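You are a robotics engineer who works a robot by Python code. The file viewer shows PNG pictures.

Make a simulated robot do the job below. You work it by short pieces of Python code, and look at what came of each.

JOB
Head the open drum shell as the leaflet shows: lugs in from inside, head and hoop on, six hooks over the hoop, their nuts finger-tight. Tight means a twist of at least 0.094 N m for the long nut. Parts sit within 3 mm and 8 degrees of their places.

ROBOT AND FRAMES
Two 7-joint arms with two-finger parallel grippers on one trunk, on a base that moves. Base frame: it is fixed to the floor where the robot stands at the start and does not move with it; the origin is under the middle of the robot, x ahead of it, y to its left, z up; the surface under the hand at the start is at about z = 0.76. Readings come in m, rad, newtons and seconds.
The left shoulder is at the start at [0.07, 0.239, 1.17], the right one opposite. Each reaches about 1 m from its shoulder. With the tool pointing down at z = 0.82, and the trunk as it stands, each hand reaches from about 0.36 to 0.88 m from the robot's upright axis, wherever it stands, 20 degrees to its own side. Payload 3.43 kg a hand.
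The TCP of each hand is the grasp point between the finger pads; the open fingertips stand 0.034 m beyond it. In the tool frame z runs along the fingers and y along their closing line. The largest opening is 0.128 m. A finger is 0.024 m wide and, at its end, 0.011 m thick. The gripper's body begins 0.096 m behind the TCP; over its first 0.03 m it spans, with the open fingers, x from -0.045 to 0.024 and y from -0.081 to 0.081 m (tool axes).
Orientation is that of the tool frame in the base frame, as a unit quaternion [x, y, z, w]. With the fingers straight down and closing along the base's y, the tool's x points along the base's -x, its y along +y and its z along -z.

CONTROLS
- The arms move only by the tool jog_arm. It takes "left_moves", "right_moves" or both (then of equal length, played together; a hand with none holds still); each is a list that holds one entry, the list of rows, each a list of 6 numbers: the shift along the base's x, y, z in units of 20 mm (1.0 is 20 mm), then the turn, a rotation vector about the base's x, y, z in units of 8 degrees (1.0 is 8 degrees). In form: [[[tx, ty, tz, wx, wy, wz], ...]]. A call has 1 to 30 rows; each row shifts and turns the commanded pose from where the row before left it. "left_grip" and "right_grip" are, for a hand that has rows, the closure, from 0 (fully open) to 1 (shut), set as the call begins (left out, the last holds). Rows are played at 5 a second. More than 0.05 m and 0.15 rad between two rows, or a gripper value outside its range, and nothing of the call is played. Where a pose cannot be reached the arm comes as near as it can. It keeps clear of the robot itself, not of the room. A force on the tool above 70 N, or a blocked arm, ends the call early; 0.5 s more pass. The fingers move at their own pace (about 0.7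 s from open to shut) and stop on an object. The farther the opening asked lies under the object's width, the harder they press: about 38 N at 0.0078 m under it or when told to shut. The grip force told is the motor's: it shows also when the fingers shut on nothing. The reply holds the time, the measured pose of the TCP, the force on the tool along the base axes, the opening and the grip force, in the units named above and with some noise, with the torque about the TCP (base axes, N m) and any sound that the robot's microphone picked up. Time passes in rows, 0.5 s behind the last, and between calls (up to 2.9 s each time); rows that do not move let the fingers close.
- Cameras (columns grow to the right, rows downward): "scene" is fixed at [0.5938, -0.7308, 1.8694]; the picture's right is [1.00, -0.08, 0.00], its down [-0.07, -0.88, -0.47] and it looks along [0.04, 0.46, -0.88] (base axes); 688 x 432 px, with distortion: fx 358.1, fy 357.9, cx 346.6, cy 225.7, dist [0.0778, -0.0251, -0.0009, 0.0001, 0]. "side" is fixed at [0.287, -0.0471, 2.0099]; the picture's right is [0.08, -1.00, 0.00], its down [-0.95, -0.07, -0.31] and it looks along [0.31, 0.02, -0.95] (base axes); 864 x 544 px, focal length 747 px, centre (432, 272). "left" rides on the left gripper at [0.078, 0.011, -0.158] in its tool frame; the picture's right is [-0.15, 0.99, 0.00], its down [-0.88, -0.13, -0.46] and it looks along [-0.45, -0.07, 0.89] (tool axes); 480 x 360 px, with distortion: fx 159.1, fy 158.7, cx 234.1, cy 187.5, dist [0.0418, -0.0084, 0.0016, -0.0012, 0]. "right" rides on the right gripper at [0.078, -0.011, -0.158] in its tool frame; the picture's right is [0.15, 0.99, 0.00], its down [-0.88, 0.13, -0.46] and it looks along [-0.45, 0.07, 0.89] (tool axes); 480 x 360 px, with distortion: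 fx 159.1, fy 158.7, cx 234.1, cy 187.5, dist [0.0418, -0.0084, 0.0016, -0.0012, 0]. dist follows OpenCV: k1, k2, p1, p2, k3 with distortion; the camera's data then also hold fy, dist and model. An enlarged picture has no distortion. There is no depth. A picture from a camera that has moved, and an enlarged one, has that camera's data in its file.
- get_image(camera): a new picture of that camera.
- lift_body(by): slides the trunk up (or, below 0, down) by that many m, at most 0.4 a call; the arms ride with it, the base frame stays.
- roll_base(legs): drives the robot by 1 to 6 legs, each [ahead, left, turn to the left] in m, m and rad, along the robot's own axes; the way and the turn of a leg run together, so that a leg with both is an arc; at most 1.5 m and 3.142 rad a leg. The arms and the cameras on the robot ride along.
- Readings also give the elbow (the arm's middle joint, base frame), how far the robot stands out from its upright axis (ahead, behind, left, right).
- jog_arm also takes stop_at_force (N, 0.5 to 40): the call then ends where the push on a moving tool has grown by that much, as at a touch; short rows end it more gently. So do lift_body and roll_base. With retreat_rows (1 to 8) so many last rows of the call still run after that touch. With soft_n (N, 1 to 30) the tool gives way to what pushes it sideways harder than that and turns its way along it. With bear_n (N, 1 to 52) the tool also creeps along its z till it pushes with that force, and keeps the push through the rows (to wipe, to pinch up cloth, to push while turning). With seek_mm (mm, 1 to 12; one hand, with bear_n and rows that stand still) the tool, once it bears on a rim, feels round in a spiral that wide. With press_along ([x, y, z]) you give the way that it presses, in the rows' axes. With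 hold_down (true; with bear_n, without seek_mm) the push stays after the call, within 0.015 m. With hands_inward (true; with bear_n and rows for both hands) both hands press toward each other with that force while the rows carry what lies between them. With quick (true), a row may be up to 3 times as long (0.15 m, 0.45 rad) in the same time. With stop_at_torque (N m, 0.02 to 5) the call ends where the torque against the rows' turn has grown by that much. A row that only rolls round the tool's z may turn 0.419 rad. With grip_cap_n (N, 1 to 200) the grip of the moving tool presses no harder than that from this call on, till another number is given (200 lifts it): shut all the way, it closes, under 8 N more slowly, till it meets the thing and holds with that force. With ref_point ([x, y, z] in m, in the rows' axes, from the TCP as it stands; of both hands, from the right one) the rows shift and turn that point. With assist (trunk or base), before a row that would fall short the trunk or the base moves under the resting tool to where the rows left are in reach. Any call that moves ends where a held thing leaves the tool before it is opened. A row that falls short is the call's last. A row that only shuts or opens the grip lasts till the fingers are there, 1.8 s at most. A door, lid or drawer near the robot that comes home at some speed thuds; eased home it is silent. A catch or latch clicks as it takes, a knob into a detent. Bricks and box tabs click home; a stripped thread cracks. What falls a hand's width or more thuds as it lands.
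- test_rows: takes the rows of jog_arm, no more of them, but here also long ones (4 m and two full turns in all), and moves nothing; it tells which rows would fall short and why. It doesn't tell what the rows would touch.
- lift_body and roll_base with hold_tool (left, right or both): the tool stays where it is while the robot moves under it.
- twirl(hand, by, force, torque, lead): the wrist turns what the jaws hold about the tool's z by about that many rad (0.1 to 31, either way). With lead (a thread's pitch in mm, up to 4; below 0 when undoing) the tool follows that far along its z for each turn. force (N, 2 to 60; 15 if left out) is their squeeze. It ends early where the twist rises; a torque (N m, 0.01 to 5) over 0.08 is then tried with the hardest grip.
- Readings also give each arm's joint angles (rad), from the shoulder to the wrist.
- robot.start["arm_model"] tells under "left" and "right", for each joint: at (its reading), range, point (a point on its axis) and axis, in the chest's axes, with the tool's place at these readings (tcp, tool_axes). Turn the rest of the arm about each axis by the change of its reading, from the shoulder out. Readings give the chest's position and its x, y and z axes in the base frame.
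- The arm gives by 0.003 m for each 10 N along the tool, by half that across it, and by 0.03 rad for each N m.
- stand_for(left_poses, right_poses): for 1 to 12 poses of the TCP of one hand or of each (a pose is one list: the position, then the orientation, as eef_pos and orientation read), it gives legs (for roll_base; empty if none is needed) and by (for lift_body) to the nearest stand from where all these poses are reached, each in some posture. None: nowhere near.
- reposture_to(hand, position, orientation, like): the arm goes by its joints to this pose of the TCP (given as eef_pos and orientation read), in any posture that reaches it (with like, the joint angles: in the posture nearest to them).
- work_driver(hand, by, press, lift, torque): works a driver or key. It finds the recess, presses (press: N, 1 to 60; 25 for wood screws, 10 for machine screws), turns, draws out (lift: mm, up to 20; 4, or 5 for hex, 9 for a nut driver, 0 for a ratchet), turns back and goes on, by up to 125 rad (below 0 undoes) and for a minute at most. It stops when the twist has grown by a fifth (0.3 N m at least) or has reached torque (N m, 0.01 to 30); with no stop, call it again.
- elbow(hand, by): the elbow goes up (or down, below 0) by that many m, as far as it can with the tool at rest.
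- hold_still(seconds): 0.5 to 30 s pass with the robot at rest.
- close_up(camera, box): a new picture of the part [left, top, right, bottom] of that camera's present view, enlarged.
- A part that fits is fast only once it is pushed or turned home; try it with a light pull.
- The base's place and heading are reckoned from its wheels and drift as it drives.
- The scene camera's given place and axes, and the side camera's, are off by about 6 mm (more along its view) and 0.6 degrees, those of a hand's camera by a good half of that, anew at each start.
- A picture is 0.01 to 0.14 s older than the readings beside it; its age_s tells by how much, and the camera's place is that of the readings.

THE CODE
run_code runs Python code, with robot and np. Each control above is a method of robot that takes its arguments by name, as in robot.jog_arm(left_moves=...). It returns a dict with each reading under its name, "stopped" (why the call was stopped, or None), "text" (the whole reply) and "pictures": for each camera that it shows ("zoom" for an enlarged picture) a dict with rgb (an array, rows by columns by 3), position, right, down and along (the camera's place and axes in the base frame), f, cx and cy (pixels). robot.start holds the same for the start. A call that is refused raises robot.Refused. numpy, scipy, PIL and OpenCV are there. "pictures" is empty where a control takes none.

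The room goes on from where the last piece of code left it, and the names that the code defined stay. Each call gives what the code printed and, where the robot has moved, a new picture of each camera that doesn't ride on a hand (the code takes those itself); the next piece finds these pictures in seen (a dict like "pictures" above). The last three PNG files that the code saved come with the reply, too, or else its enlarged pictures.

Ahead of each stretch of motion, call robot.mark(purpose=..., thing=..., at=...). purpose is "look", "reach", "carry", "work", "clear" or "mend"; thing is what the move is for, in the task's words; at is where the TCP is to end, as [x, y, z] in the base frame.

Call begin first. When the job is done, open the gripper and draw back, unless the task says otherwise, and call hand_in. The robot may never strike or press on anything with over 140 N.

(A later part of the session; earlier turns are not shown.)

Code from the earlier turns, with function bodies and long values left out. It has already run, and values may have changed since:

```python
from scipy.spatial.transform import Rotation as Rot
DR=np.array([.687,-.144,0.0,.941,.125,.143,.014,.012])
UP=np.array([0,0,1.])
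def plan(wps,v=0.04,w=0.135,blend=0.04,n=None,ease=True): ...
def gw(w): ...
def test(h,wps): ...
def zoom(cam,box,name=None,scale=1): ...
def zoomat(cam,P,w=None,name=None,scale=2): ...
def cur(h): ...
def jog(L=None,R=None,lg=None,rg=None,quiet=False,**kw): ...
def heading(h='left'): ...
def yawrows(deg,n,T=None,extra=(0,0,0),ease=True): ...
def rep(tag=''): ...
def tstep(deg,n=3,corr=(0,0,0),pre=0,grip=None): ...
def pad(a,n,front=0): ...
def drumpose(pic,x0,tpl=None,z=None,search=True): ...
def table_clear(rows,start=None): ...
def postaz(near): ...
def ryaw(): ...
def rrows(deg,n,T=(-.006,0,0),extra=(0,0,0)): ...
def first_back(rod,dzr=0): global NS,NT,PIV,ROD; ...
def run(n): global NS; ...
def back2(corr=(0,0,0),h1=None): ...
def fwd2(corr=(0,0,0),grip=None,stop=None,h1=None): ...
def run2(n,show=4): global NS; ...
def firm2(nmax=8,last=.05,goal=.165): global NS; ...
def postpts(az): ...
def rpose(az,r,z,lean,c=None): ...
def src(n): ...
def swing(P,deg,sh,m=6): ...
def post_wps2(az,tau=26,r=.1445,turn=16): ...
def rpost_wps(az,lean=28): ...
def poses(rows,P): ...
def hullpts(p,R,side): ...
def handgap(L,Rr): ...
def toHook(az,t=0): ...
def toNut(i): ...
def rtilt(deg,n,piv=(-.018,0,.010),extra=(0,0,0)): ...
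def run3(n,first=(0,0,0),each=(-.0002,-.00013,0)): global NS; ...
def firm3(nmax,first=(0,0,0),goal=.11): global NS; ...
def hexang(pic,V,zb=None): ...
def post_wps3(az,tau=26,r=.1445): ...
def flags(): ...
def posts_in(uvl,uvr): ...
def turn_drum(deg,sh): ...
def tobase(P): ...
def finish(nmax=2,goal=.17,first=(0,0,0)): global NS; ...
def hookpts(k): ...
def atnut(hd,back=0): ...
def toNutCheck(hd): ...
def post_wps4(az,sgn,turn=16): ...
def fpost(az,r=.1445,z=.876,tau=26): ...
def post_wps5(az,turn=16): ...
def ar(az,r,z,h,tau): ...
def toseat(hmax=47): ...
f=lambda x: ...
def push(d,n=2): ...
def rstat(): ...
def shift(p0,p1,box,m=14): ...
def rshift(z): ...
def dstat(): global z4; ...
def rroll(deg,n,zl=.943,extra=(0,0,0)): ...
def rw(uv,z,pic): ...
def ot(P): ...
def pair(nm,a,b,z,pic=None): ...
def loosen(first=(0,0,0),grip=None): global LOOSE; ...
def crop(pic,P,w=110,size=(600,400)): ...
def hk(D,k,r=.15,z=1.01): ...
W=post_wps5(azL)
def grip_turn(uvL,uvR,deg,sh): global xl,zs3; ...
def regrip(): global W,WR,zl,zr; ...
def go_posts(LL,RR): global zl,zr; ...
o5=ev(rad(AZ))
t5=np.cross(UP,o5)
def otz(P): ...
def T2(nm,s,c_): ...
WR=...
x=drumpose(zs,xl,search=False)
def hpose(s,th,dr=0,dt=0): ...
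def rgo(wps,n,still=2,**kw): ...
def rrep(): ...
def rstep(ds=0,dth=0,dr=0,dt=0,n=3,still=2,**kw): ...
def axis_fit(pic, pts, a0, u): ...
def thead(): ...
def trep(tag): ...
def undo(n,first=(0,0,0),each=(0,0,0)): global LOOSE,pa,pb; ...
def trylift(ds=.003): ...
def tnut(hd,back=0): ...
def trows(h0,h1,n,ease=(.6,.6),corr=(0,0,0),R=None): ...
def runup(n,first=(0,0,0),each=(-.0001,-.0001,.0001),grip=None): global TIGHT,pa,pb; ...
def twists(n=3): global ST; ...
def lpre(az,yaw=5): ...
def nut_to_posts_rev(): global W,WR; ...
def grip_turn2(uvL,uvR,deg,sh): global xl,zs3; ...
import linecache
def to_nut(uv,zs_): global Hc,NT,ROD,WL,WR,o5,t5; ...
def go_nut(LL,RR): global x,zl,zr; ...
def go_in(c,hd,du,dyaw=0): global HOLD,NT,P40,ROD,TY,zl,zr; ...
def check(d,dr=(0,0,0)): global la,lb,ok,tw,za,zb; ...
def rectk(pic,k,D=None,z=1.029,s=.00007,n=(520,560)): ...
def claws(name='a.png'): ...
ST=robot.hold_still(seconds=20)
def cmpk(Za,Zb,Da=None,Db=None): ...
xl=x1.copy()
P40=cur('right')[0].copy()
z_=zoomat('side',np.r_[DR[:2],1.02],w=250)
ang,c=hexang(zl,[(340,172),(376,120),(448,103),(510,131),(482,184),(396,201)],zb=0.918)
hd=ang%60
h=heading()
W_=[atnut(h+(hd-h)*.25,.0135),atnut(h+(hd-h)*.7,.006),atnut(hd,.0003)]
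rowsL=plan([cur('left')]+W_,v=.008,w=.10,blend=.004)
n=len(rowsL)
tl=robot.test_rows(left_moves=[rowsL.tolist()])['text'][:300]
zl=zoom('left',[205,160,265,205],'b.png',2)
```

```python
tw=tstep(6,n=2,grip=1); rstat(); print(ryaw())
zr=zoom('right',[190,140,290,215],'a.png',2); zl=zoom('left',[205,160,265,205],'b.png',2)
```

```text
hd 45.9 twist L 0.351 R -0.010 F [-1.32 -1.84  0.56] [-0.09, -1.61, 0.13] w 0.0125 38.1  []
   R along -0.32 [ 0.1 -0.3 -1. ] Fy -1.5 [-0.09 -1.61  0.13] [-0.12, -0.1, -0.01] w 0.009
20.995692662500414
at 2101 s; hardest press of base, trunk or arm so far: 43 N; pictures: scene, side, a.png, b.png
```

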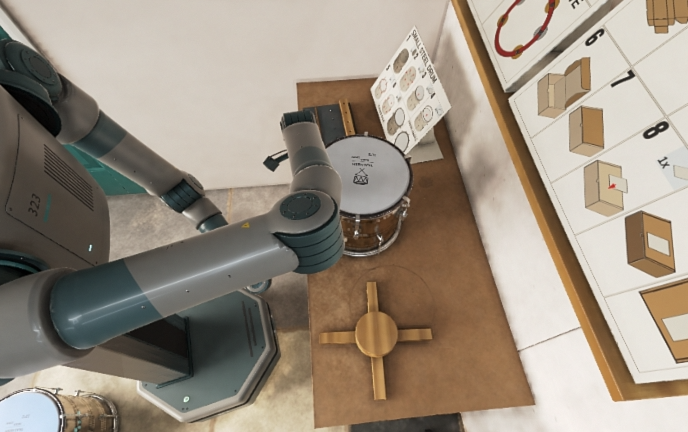

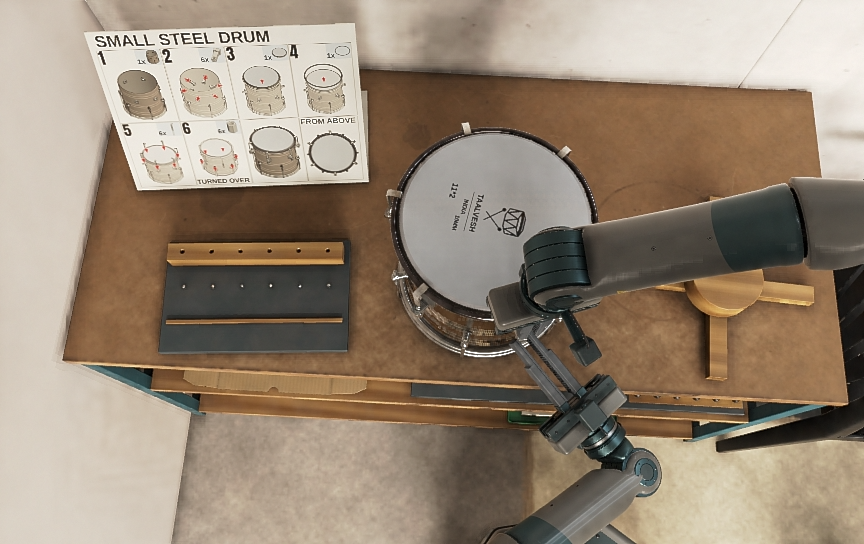

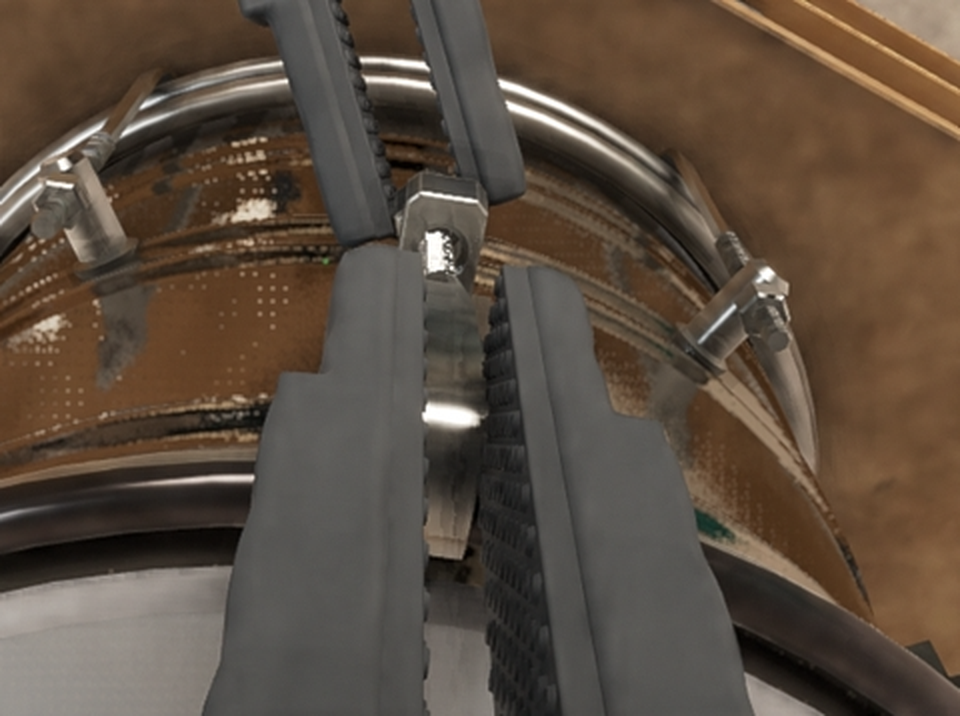

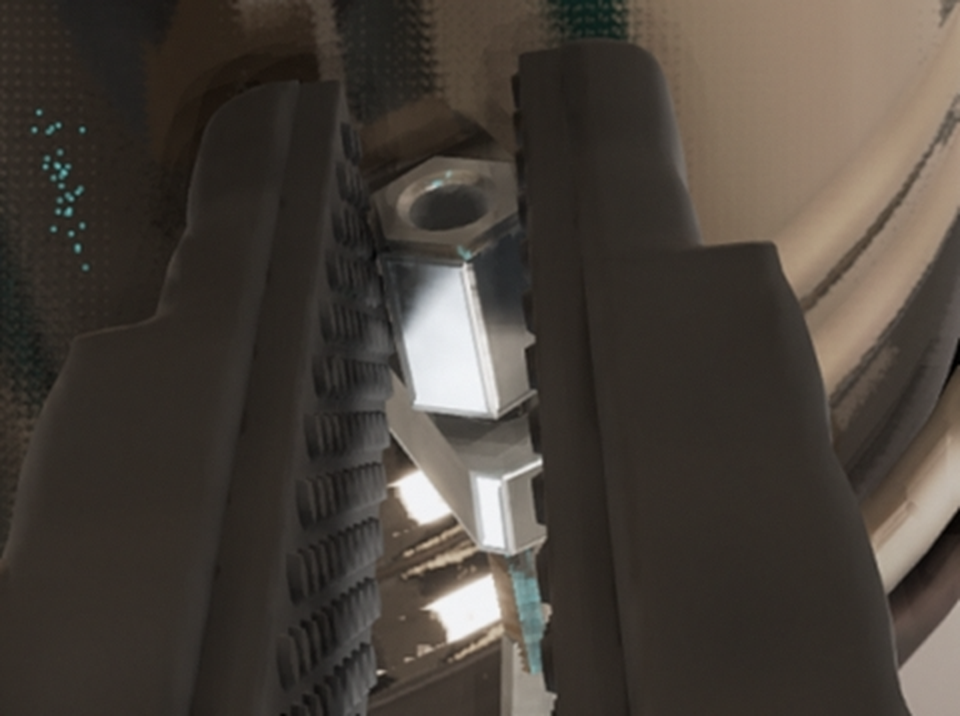

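```python
twists(5); rstat(); rep('held')
zr=zoom('right',[190,140,290,215],'a.png',2); zl=zoom('left',[205,160,265,205],'b.png',2)
```

```text
[[0.3261, 0.03, 0.0125], [0.3557, 0.03, 0.0125], [0.323, 0.06, 0.0125], [0.3174, 0.04, 0.0124], [0.2774, 0.07, 0.0124]] [0.32  0.046 0.012]
   R along -0.41 [ 0.1 -0.4 -1. ] Fy -1.9 [ 0.91 -1.67 -0.19] [-0.03, -0.08, 0.07] w 0.009
held hd 46.2 nut [-0.  -0.3 -0.4] FL [-1.46 -2.22  0.51] Tz -0.277 w 0.0124 | R [ 0.1 -0.4 -1. ] [0.91, -1.67, -0.19] 0.07  []
at 2104 s; hardest press of base, trunk or arm so far: 43 N; pictures: scene, side, a.png, b.png
```

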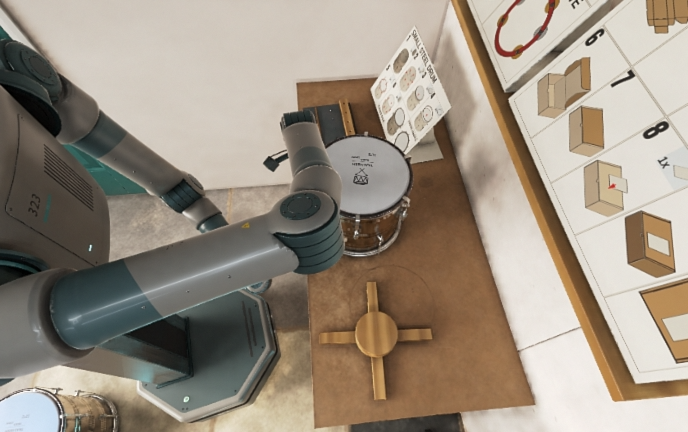

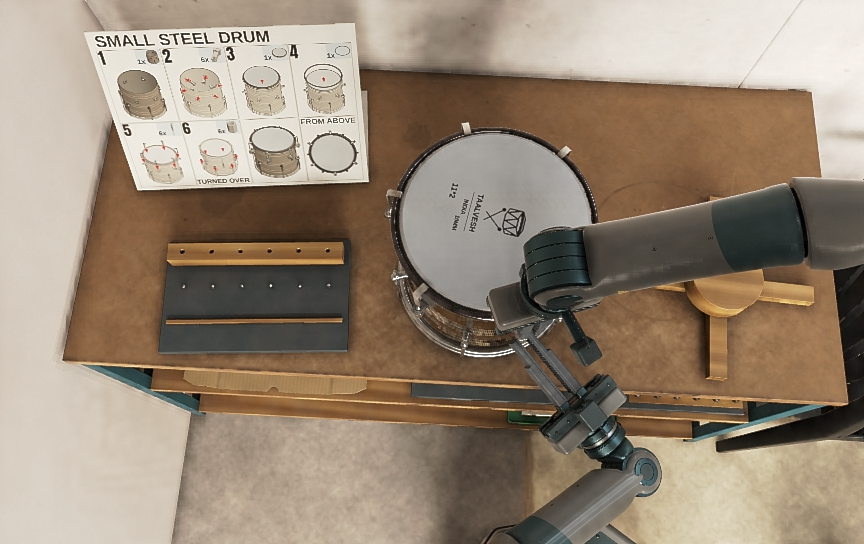

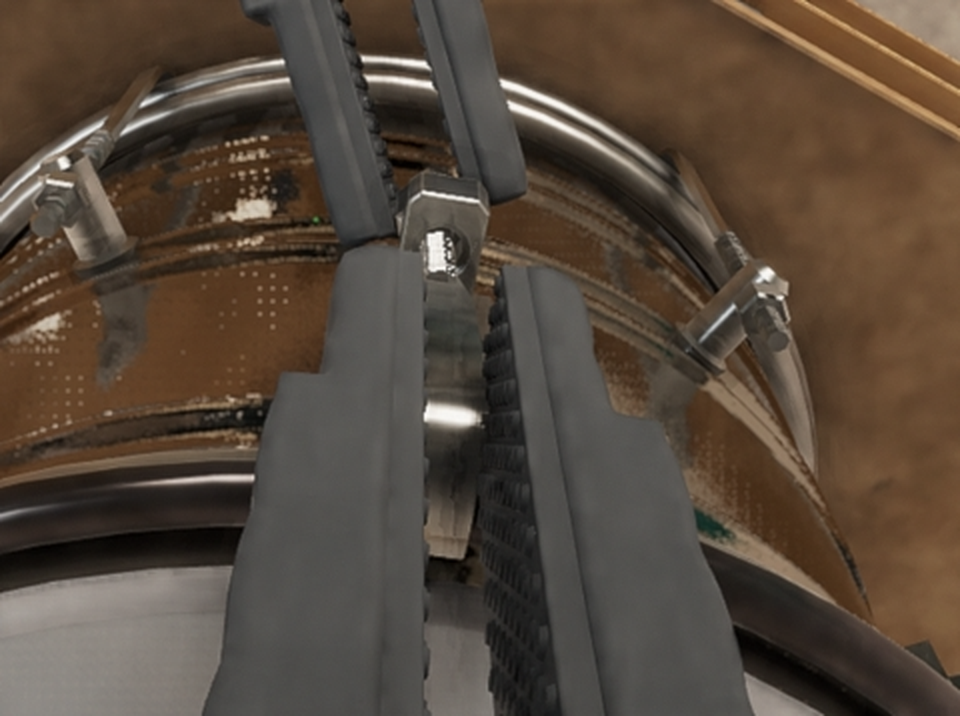

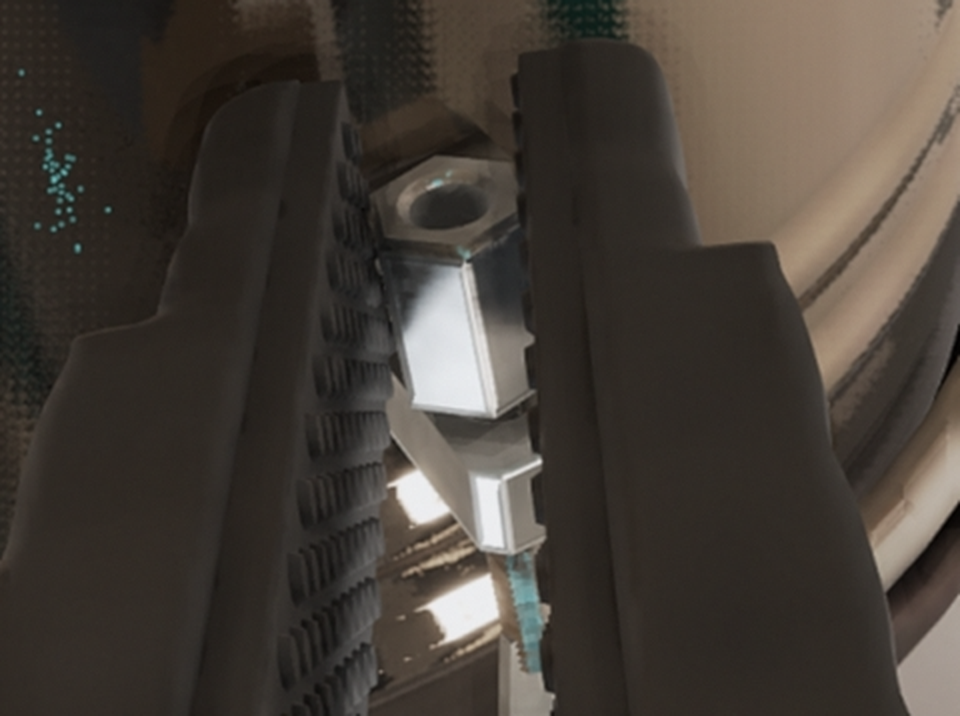

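```python
L=np.r_[yawrows(3.5,2,ease=False),np.zeros((3,6))]; Rr=np.r_[rrows(-1.0,2,T=(-.012,0,0)),np.zeros((3,6))]
print(robot.test_rows(left_moves=[L.tolist()])['text'][:200],handgap(L,Rr).min())
jog(L,Rr,lg=1,rg=1,quiet=True); rep('more'); rstat(); print(ryaw()); twists(2)
zr=zoom('right',[190,140,290,215],'a.png',2); zl=zoom('left',[205,160,265,205],'b.png',2)
```

```text
every row is in reach 0.07
more hd 49.4 nut [-0.3 -2.7 -0.2] FL [-1.42 -2.19  0.58] Tz -0.351 w 0.0128 | R [ 0.2 -0.4 -1. ] [0.55, -1.54, -0.07] 0.17  []
   R along -0.44 [ 0.2 -0.4 -1. ] Fy -1.6 [ 0.55 -1.54 -0.07] [-0.04, -0.06, 0.17] w 0.009
20.411325045965153
[[0.3271, 0.17, 0.0128], [0.34, 0.19, 0.0128]] [0.334 0.18  0.013]
at 2106 s; hardest press of base, trunk or arm so far: 43 N; pictures: scene, side, a.png, b.png
```

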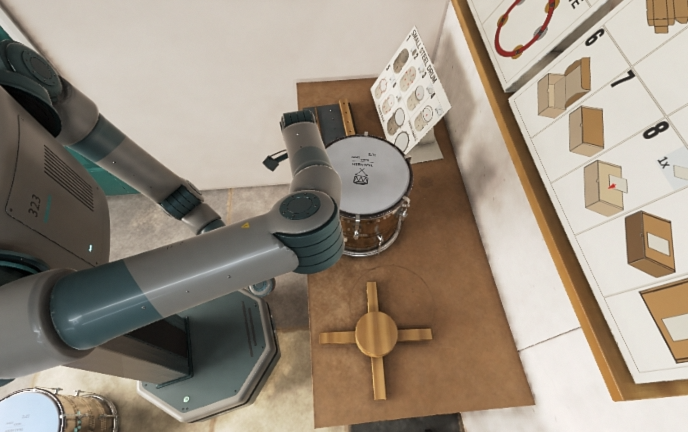

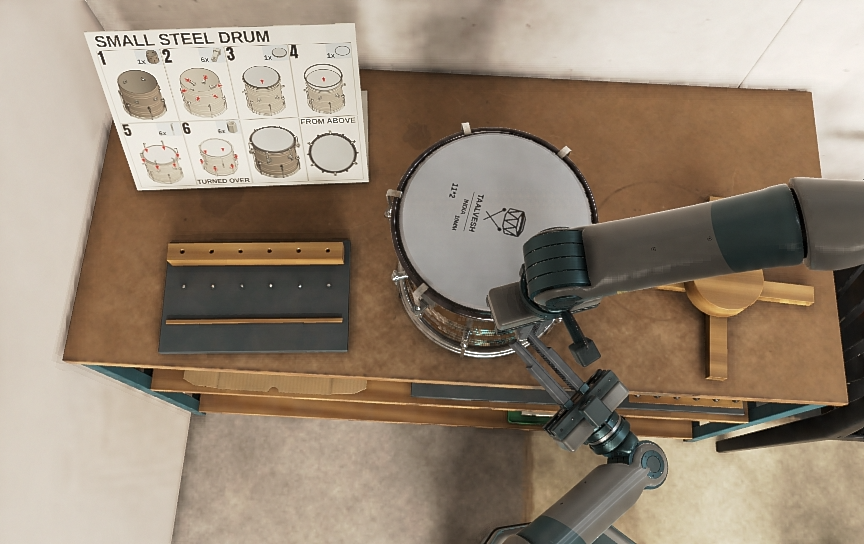

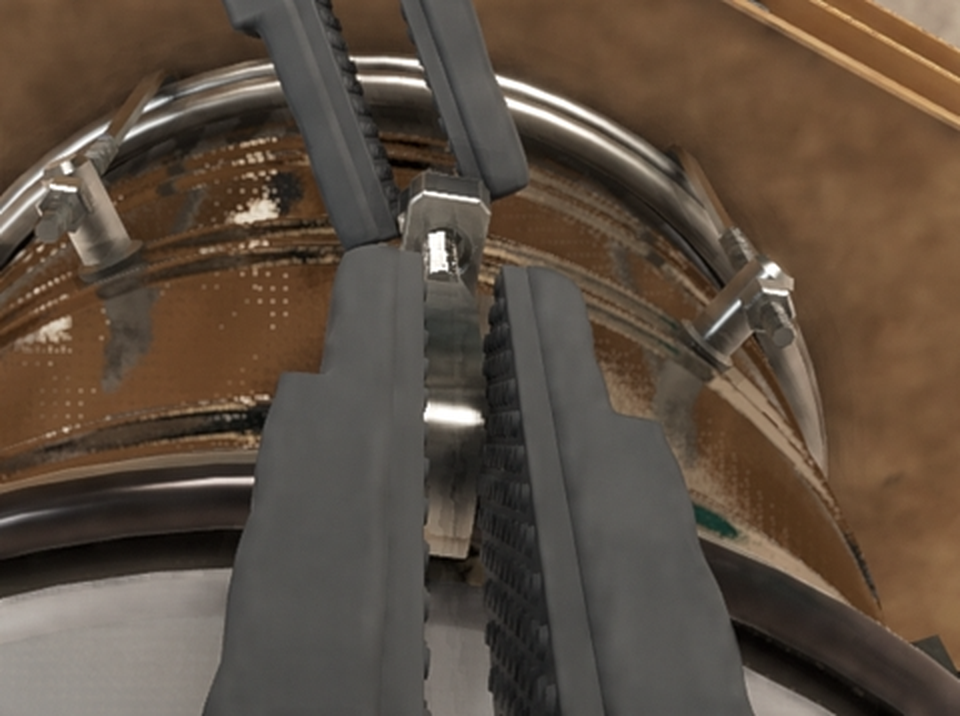

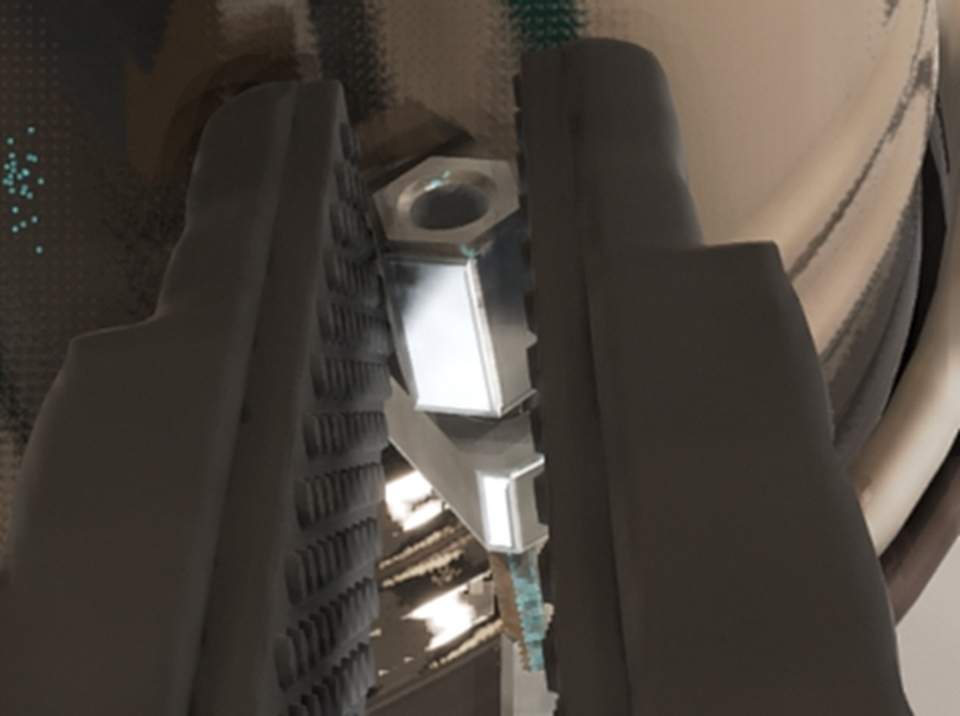

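```python
z_=zoomat('side',np.r_[DR[:2],1.02],w=250); x1=drumpose(z_,x,search=False); DR[:3]+=x1-xl; xl=x1.copy(); print(DR[:2],np.degrees(DR[2])%360)
LL,RR=nut_to_posts_rev()
robot.mark(purpose='reach',thing='drum shell',at=W[2][0].tolist())
jog(LL,RR,lg=gw(.019),rg=gw(.03),quiet=True); print(flags())
for h,T in(('left',W[2]),('right',WR[2])): p,R=cur(h); print(h,(p-T[0]).round(4),np.degrees(Rot.from_matrix(R@T[1].T).as_rotvec()).round(1),ST[h+'_ft_force'],ST[h+'_joint angles'])
zl=zoom('left',[180,130,290,212],'a.png',2); zr=zoom('right',[190,125,300,207],'b.png',2)
ZK3=claws('c.png'); DK3=DR.copy(); print(ST['clock'])
```

```text
drum [ 0.6974 -0.1065] deg -461.31 corr 0.99
[ 0.6906 -0.1094] 259.58839733596534
109.08839733596534 169.08839733596534
every row is in reach 23 11 0.07 0.062
[0.145, 0.161, 0.177, 0.185, 0.189, 0.189, 0.189, 0.19, 0.189, 0.189, 0.189, 0.188, 0.186, 0.186, 0.186, 0.185, 0.185, 0.181, 0.175, 0.174, 0.174]
[0.125, 0.143, 0.161, 0.173, 0.186, 0.197, 0.194, 0.187, 0.18, 0.176, 0.174]
   [ 0.22  0.15 -1.27  1.35  1.57  1.66 -1.28] 0.0 [ 0.124 -0.079  0.971]
   [ 0.25  0.46 -1.43  1.59  1.53  1.4  -1.11] 0.0 [0.098 0.045 1.003]
   [ 0.41  0.88 -1.42  2.1   2.46  0.96 -1.54] 0.0 [0.085 0.194 1.117]
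   [ 0.51  1.09 -1.32  1.86  2.3   0.19 -1.34] 0.0001 [0.068 0.246 1.193]
   [ 0.4   0.92 -0.81  1.4   2.26 -0.67 -1.55] 0.0 [0.087 0.212 1.141]
   [ 0.81  0.61 -0.87  0.59  2.23 -1.36 -1.9 ] 0.0001 [0.257 0.146 1.152]
   [ 0.93  0.43 -0.91  0.22  2.19 -1.5  -2.08] 0.0002 [0.323 0.09  1.164]
   [ 0.49  0.8  -0.83  1.27  2.22 -0.76 -1.58] 0.0001 [0.133 0.186 1.121]
   [ 0.54  0.98 -1.26  1.7   2.01  0.03 -1.08] 0.0 [0.1   0.226 1.165]
   [ 0.75  0.88 -1.72  1.95  2.49  0.8  -1.35] 0.0001 [0.158 0.212 1.167]
every row is in reach every row is in reach
(None, [])
left [0.0006 0.0007 0.0011] [ 0.3 -0.4  0.5] [0.0, -0.1, 0.6] [0.808, 0.665, -0.958, 0.705, 2.307, -1.278, -1.873]
right [-0.0009  0.0008  0.0007] [ 0.1  0.1 -0.3] [0.0, 0.3, 0.0] [1.318, -0.339, -2.023, 1.318, -2.135, 1.456, -0.878]
2113.5
at 2114 s; hardest press of base, trunk or arm so far: 43 N; pictures: scene, side, a.png, b.png, c.png
```

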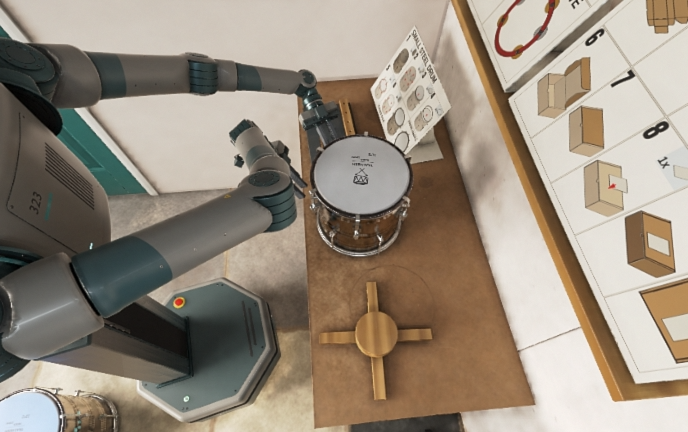

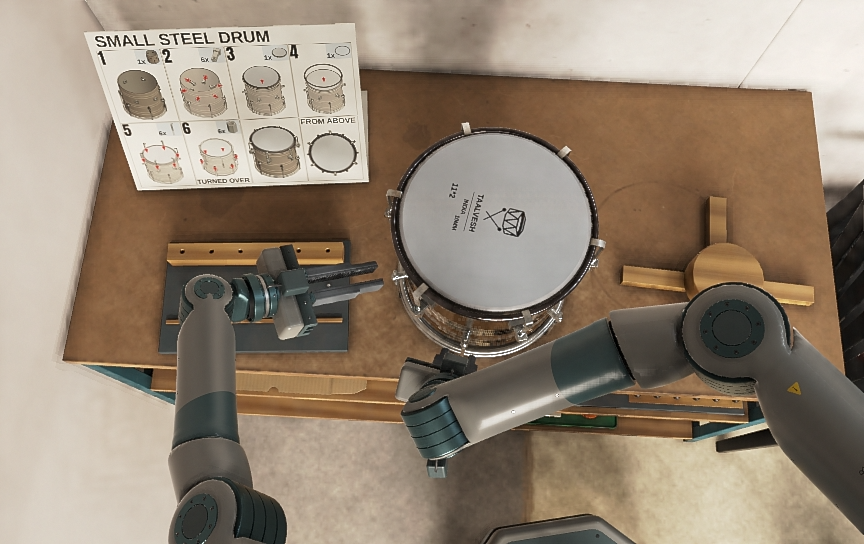

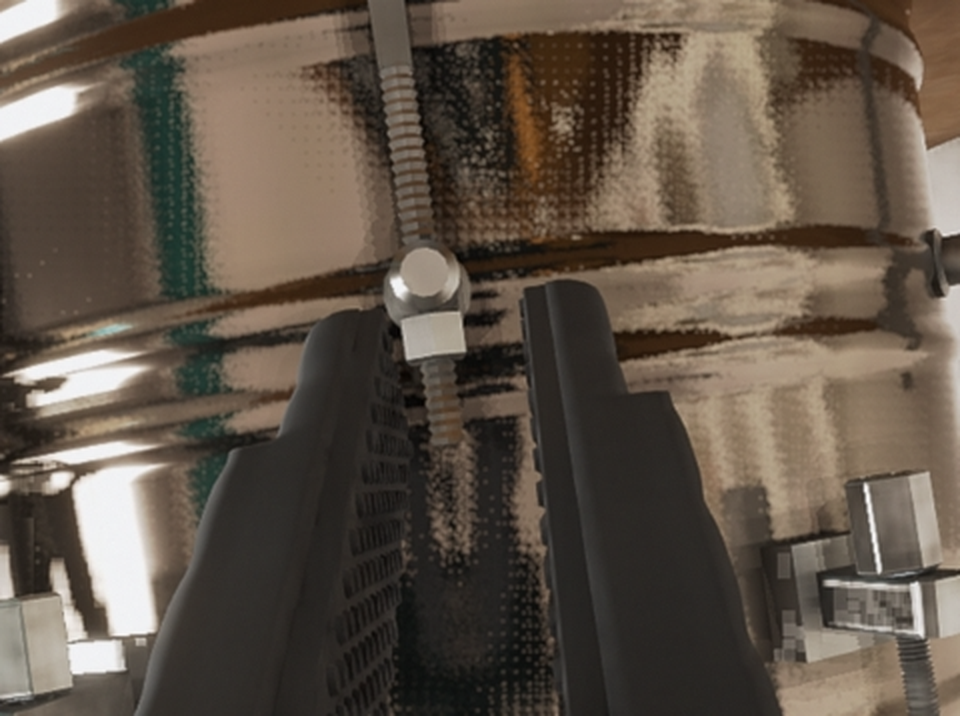

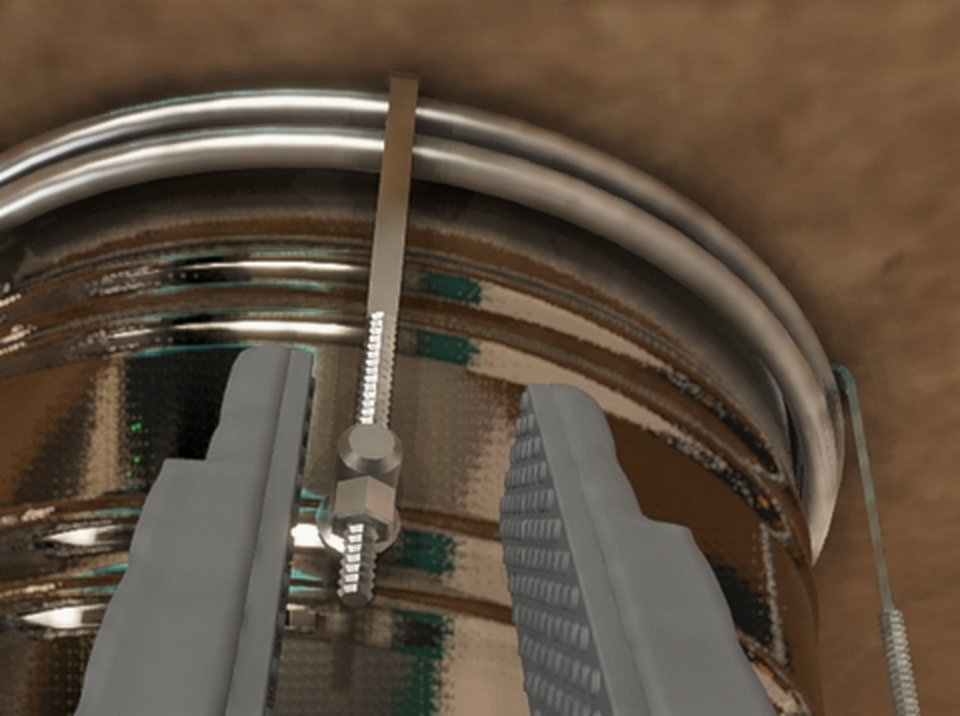

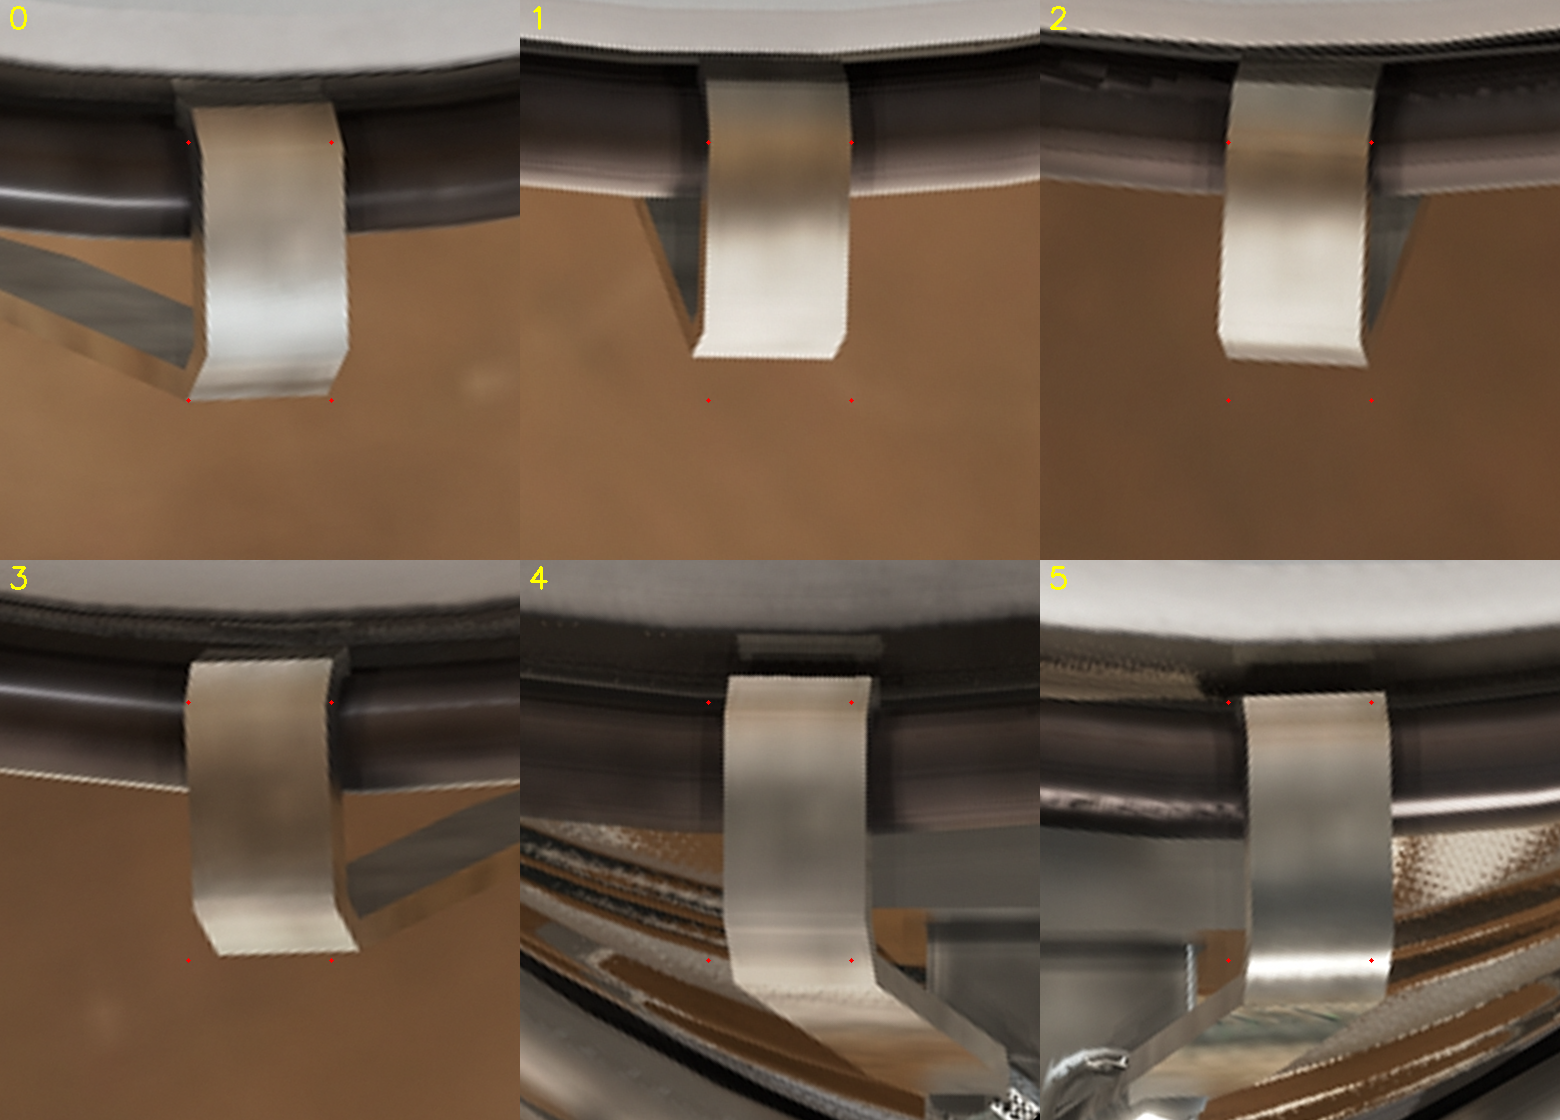

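```python
s_=''.join(linecache.cache['code432'][2]); s_=s_[:s_.index('    return True')+16]
s_=s_.replace("for f in(.2,.3,.3,.2)],quiet=True)","for f in(.2,.3,.3,.2)],lg=gw(.025),quiet=True)").replace("purpose='mend',thing='drum shell',at=TLp","purpose='reach',thing='drum shell',at=TLp").replace("purpose='mend',thing='drum shell',at=rotpose","purpose='work',thing='drum shell',at=rotpose")
assert 'lg=gw(.025)' in s_; exec(s_)
if grip_turn2((425,272),(371,446),61.5,(0,.002,0)):
    ZK4=claws('a.png'); DK4=DR.copy()
```

```text
left post [0.6349 0.0465 0.8761] side -1.2
[-14.2  -2.5  63.8]
[-0.6, 0.2, -0.6] [-0.3, 0.9, 0.0] (None, []) [-0.0004  0.0015 -0.0015]
left [0.632  0.0572 0.8898] [-1.17, -1.13, 0.63] [0.02, 0.06, 0.32] 0.0107 38.2
right [ 0.5238 -0.0778  0.8951] [-0.37, -0.9, 0.29] [-0.05, 0.03, 0.07] 0.0108 37.8
every row is in reach
(None, [])
left [ 0.5175 -0.0786  0.8915] [5.1, 3.1, -0.3] [-0.12, -0.15, -0.03] 0.0107 [0.639, 0.871, -1.593, 1.967, 2.51, 0.82, -1.45]
right [ 0.5817 -0.2402  0.8956] [-5.0, -2.6, 1.2] [-0.01, -0.23, -0.26] 0.0108 [1.403, 0.286, -2.169, 1.784, -2.494, 0.796, -1.775]
drum [ 0.6923 -0.1099] deg -401.14 corr 0.97
hoop [ 0.6887 -0.1107  0.1479] 97 rms 0.0004
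[ 0.6892 -0.1117] [319.8, 19.8, 79.8, 139.8, 199.8, 259.8]
at 2125 s; hardest press of base, trunk or arm so far: 43 N; pictures: scene, side, c.png, a.png
```

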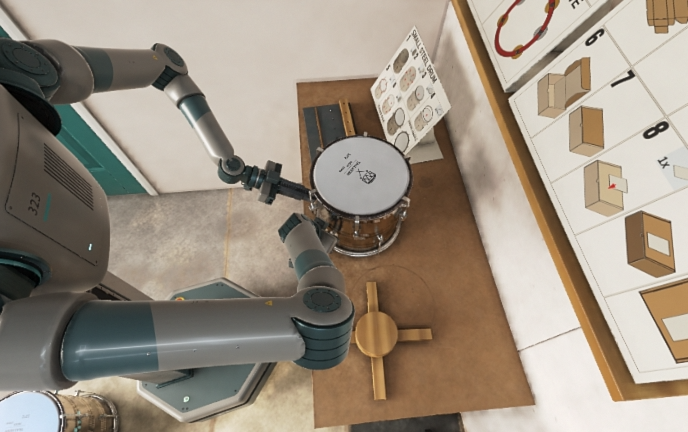

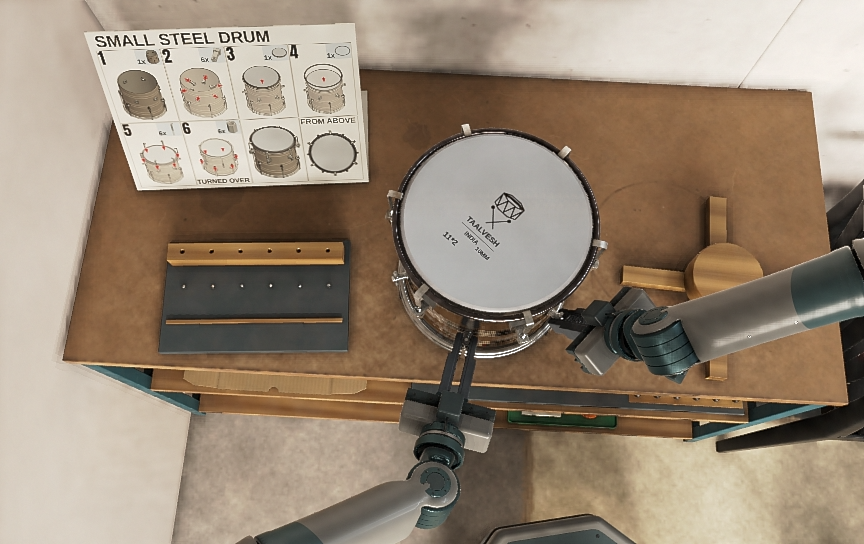

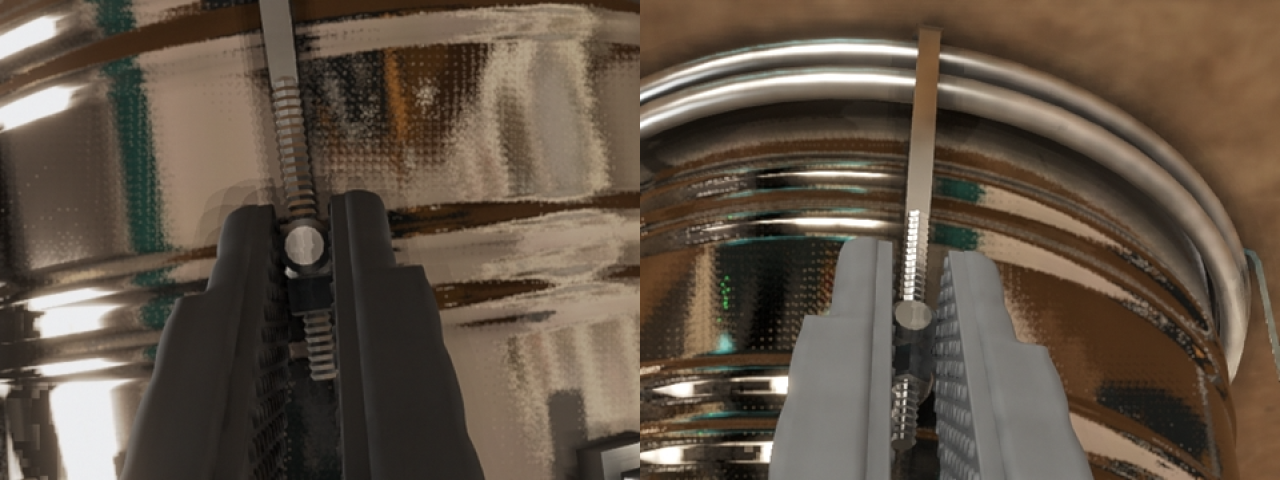

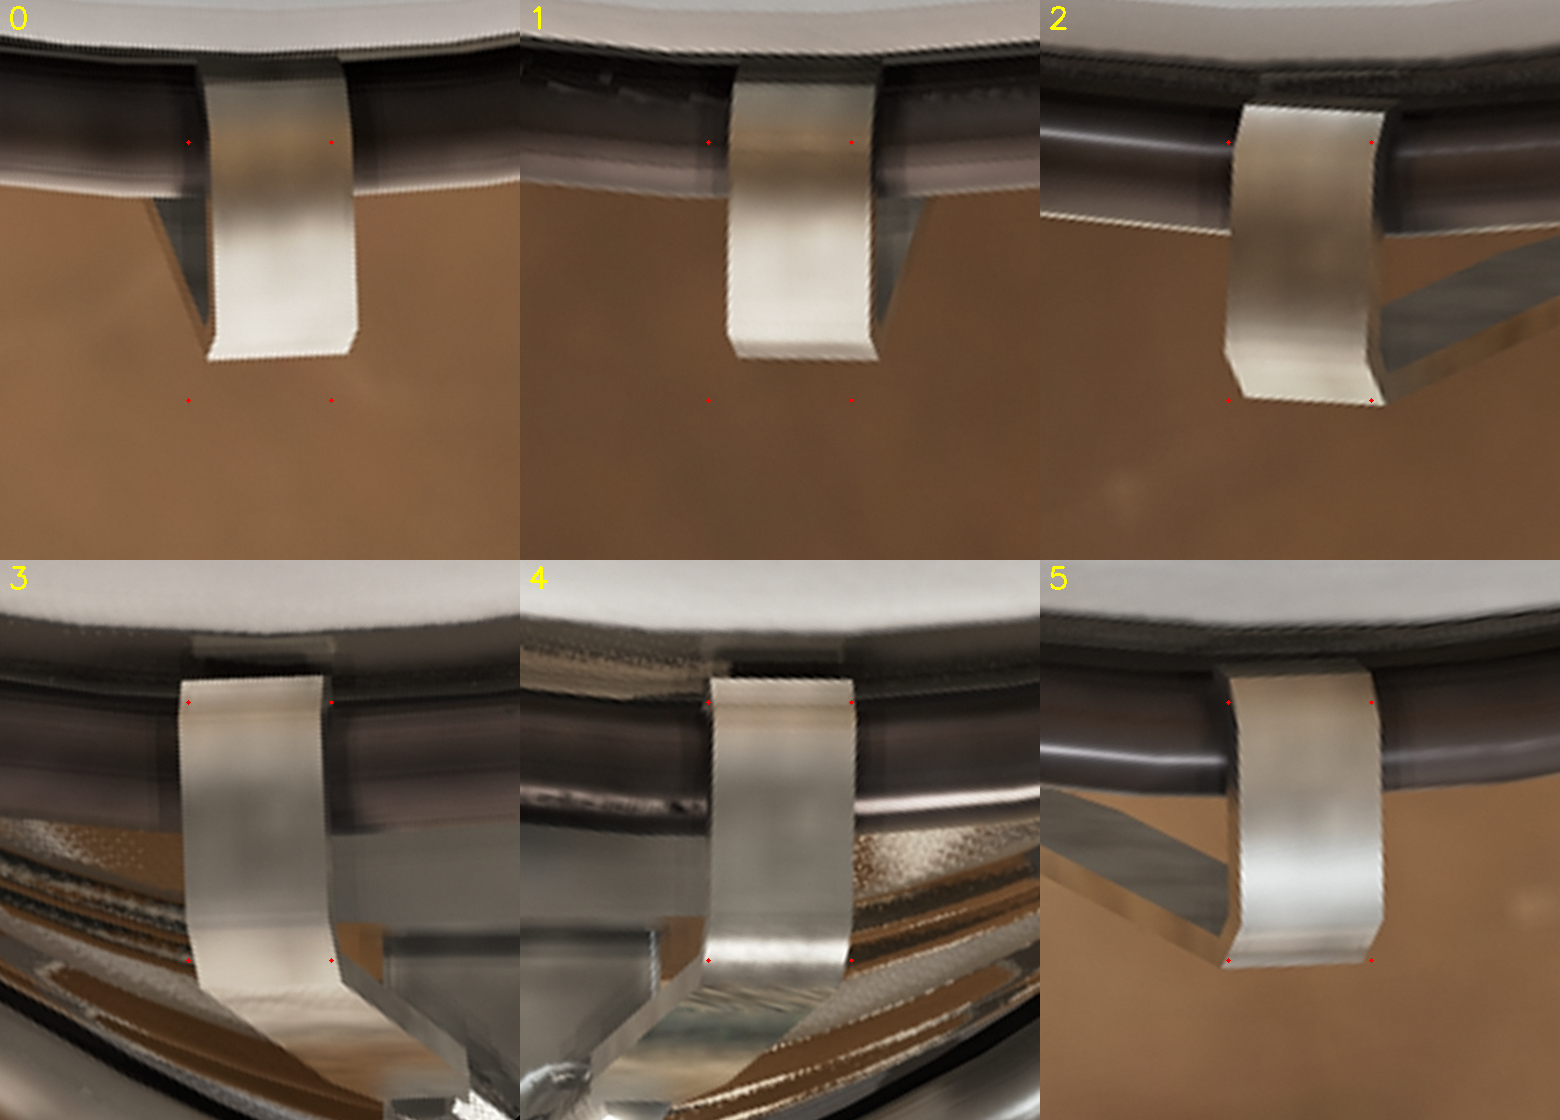

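```python
azL=postaz(110); azR=postaz(170); print(azL,azR)
p,R=cur('left'); tip=p+R[:,2]*.034; b=tip-R[:,2]*.039+UP*.002-R[:,2]*.034
W=[None,None,lpre(azL),fpost(azL)]
r0=plan([cur('left'),(b,R)],n=3,ease=False)
r1=plan([(b,R),ar(153,.192,.889,-27,-27),ar(132,.192,.885,-47,-27),W[2]],v=.028,w=.125,blend=.03)
rowsL=np.r_[r0,r1]
WR=[rpose(azR+59.5,.186,.897,28),rpose(azR+30,.196,.90,28),rpose(azR+.5,.179,.895,28),rpose(azR,.1525,.865,28)]
q0=plan([cur('right'),WR[0]],n=3,ease=False); q1=plan([WR[0],rpose(azR+45,.195,.90,28),WR[1],rpose(azR+15,.193,.899,28),WR[2]],v=.028,w=.125,blend=.03,n=len(r1))
rowsR=np.r_[q0,q1]; n=len(rowsL)+2; LL=pad(rowsL,n,2); RR=pad(rowsR,n,2)
tl=robot.test_rows(left_moves=[LL.tolist()],right_moves=[RR.tolist()])['text'][:300]
g=handgap(rowsL,rowsR); tc=table_clear(rowsL); print(tl,n,g.min(),tc.min(),abs(rowsR[:,:3]).max(),abs(rowsR[:,3:]).max())
print([float(np.hypot(*(hullpts(*P_,'left')[:,:2]-DR[:2]).T).min().round(3)) for P_ in poses(rowsL,cur('left'))])
print([float(np.hypot(*(hullpts(*P_,'right')[:,:2]-DR[:2]).T).min().round(3)) for P_ in poses(rowsR,cur('right'))])
print(test('left',[(b,R),ar(153,.192,.889,-27,-27),ar(132,.192,.885,-47,-27),W[2],W[3]]+swing(W[3],60,(0,0,0)))[:200])
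assert 'short' not in tl and g.min()>.055 and tc.min()>.03
robot.mark(purpose='reach',thing='drum shell',at=W[2][0].tolist())
jog(LL,RR,lg=gw(.025),rg=gw(.03),quiet=True); print(flags())
for h,T in(('left',W[2]),('right',WR[2])): p,R=cur(h); print(h,(p-T[0]).round(4),np.degrees(Rot.from_matrix(R@T[1].T).as_rotvec()).round(1),ST[h+'_ft_force'],ST[h+'_joint angles'])
zl=zoom('left',[180,130,290,212],'a.png',2); zr=zoom('right',[190,125,300,207],'b.png',2)
```

```text
109.25664645558544 169.25664645558544
every row is in reach 16 0.099 0.1 1.1493098892691178 0.8016304351718483
[0.153, 0.164, 0.176, 0.176, 0.179, 0.183, 0.185, 0.185, 0.185, 0.184, 0.179, 0.175, 0.174, 0.174]
[0.154, 0.166, 0.177, 0.177, 0.18, 0.184, 0.186, 0.186, 0.186, 0.186, 0.183, 0.179, 0.175, 0.174]
every row is in reach
(None, [])
left [ 0.0003  0.0008 -0.0038] [0.1 0.2 0.2] [-0.2, 0.0, -0.2] [0.75, 0.625, -0.764, 0.703, 2.135, -1.328, -1.826]
right [0.0009 0.0015 0.0001] [-0.1 -0.3  0.4] [0.2, 0.7, 0.0] [1.168, -0.278, -1.838, 1.335, -2.347, 1.607, -0.998]
at 2130 s; hardest press of base, trunk or arm so far: 43 N; pictures: scene, side, a.png, b.png
```

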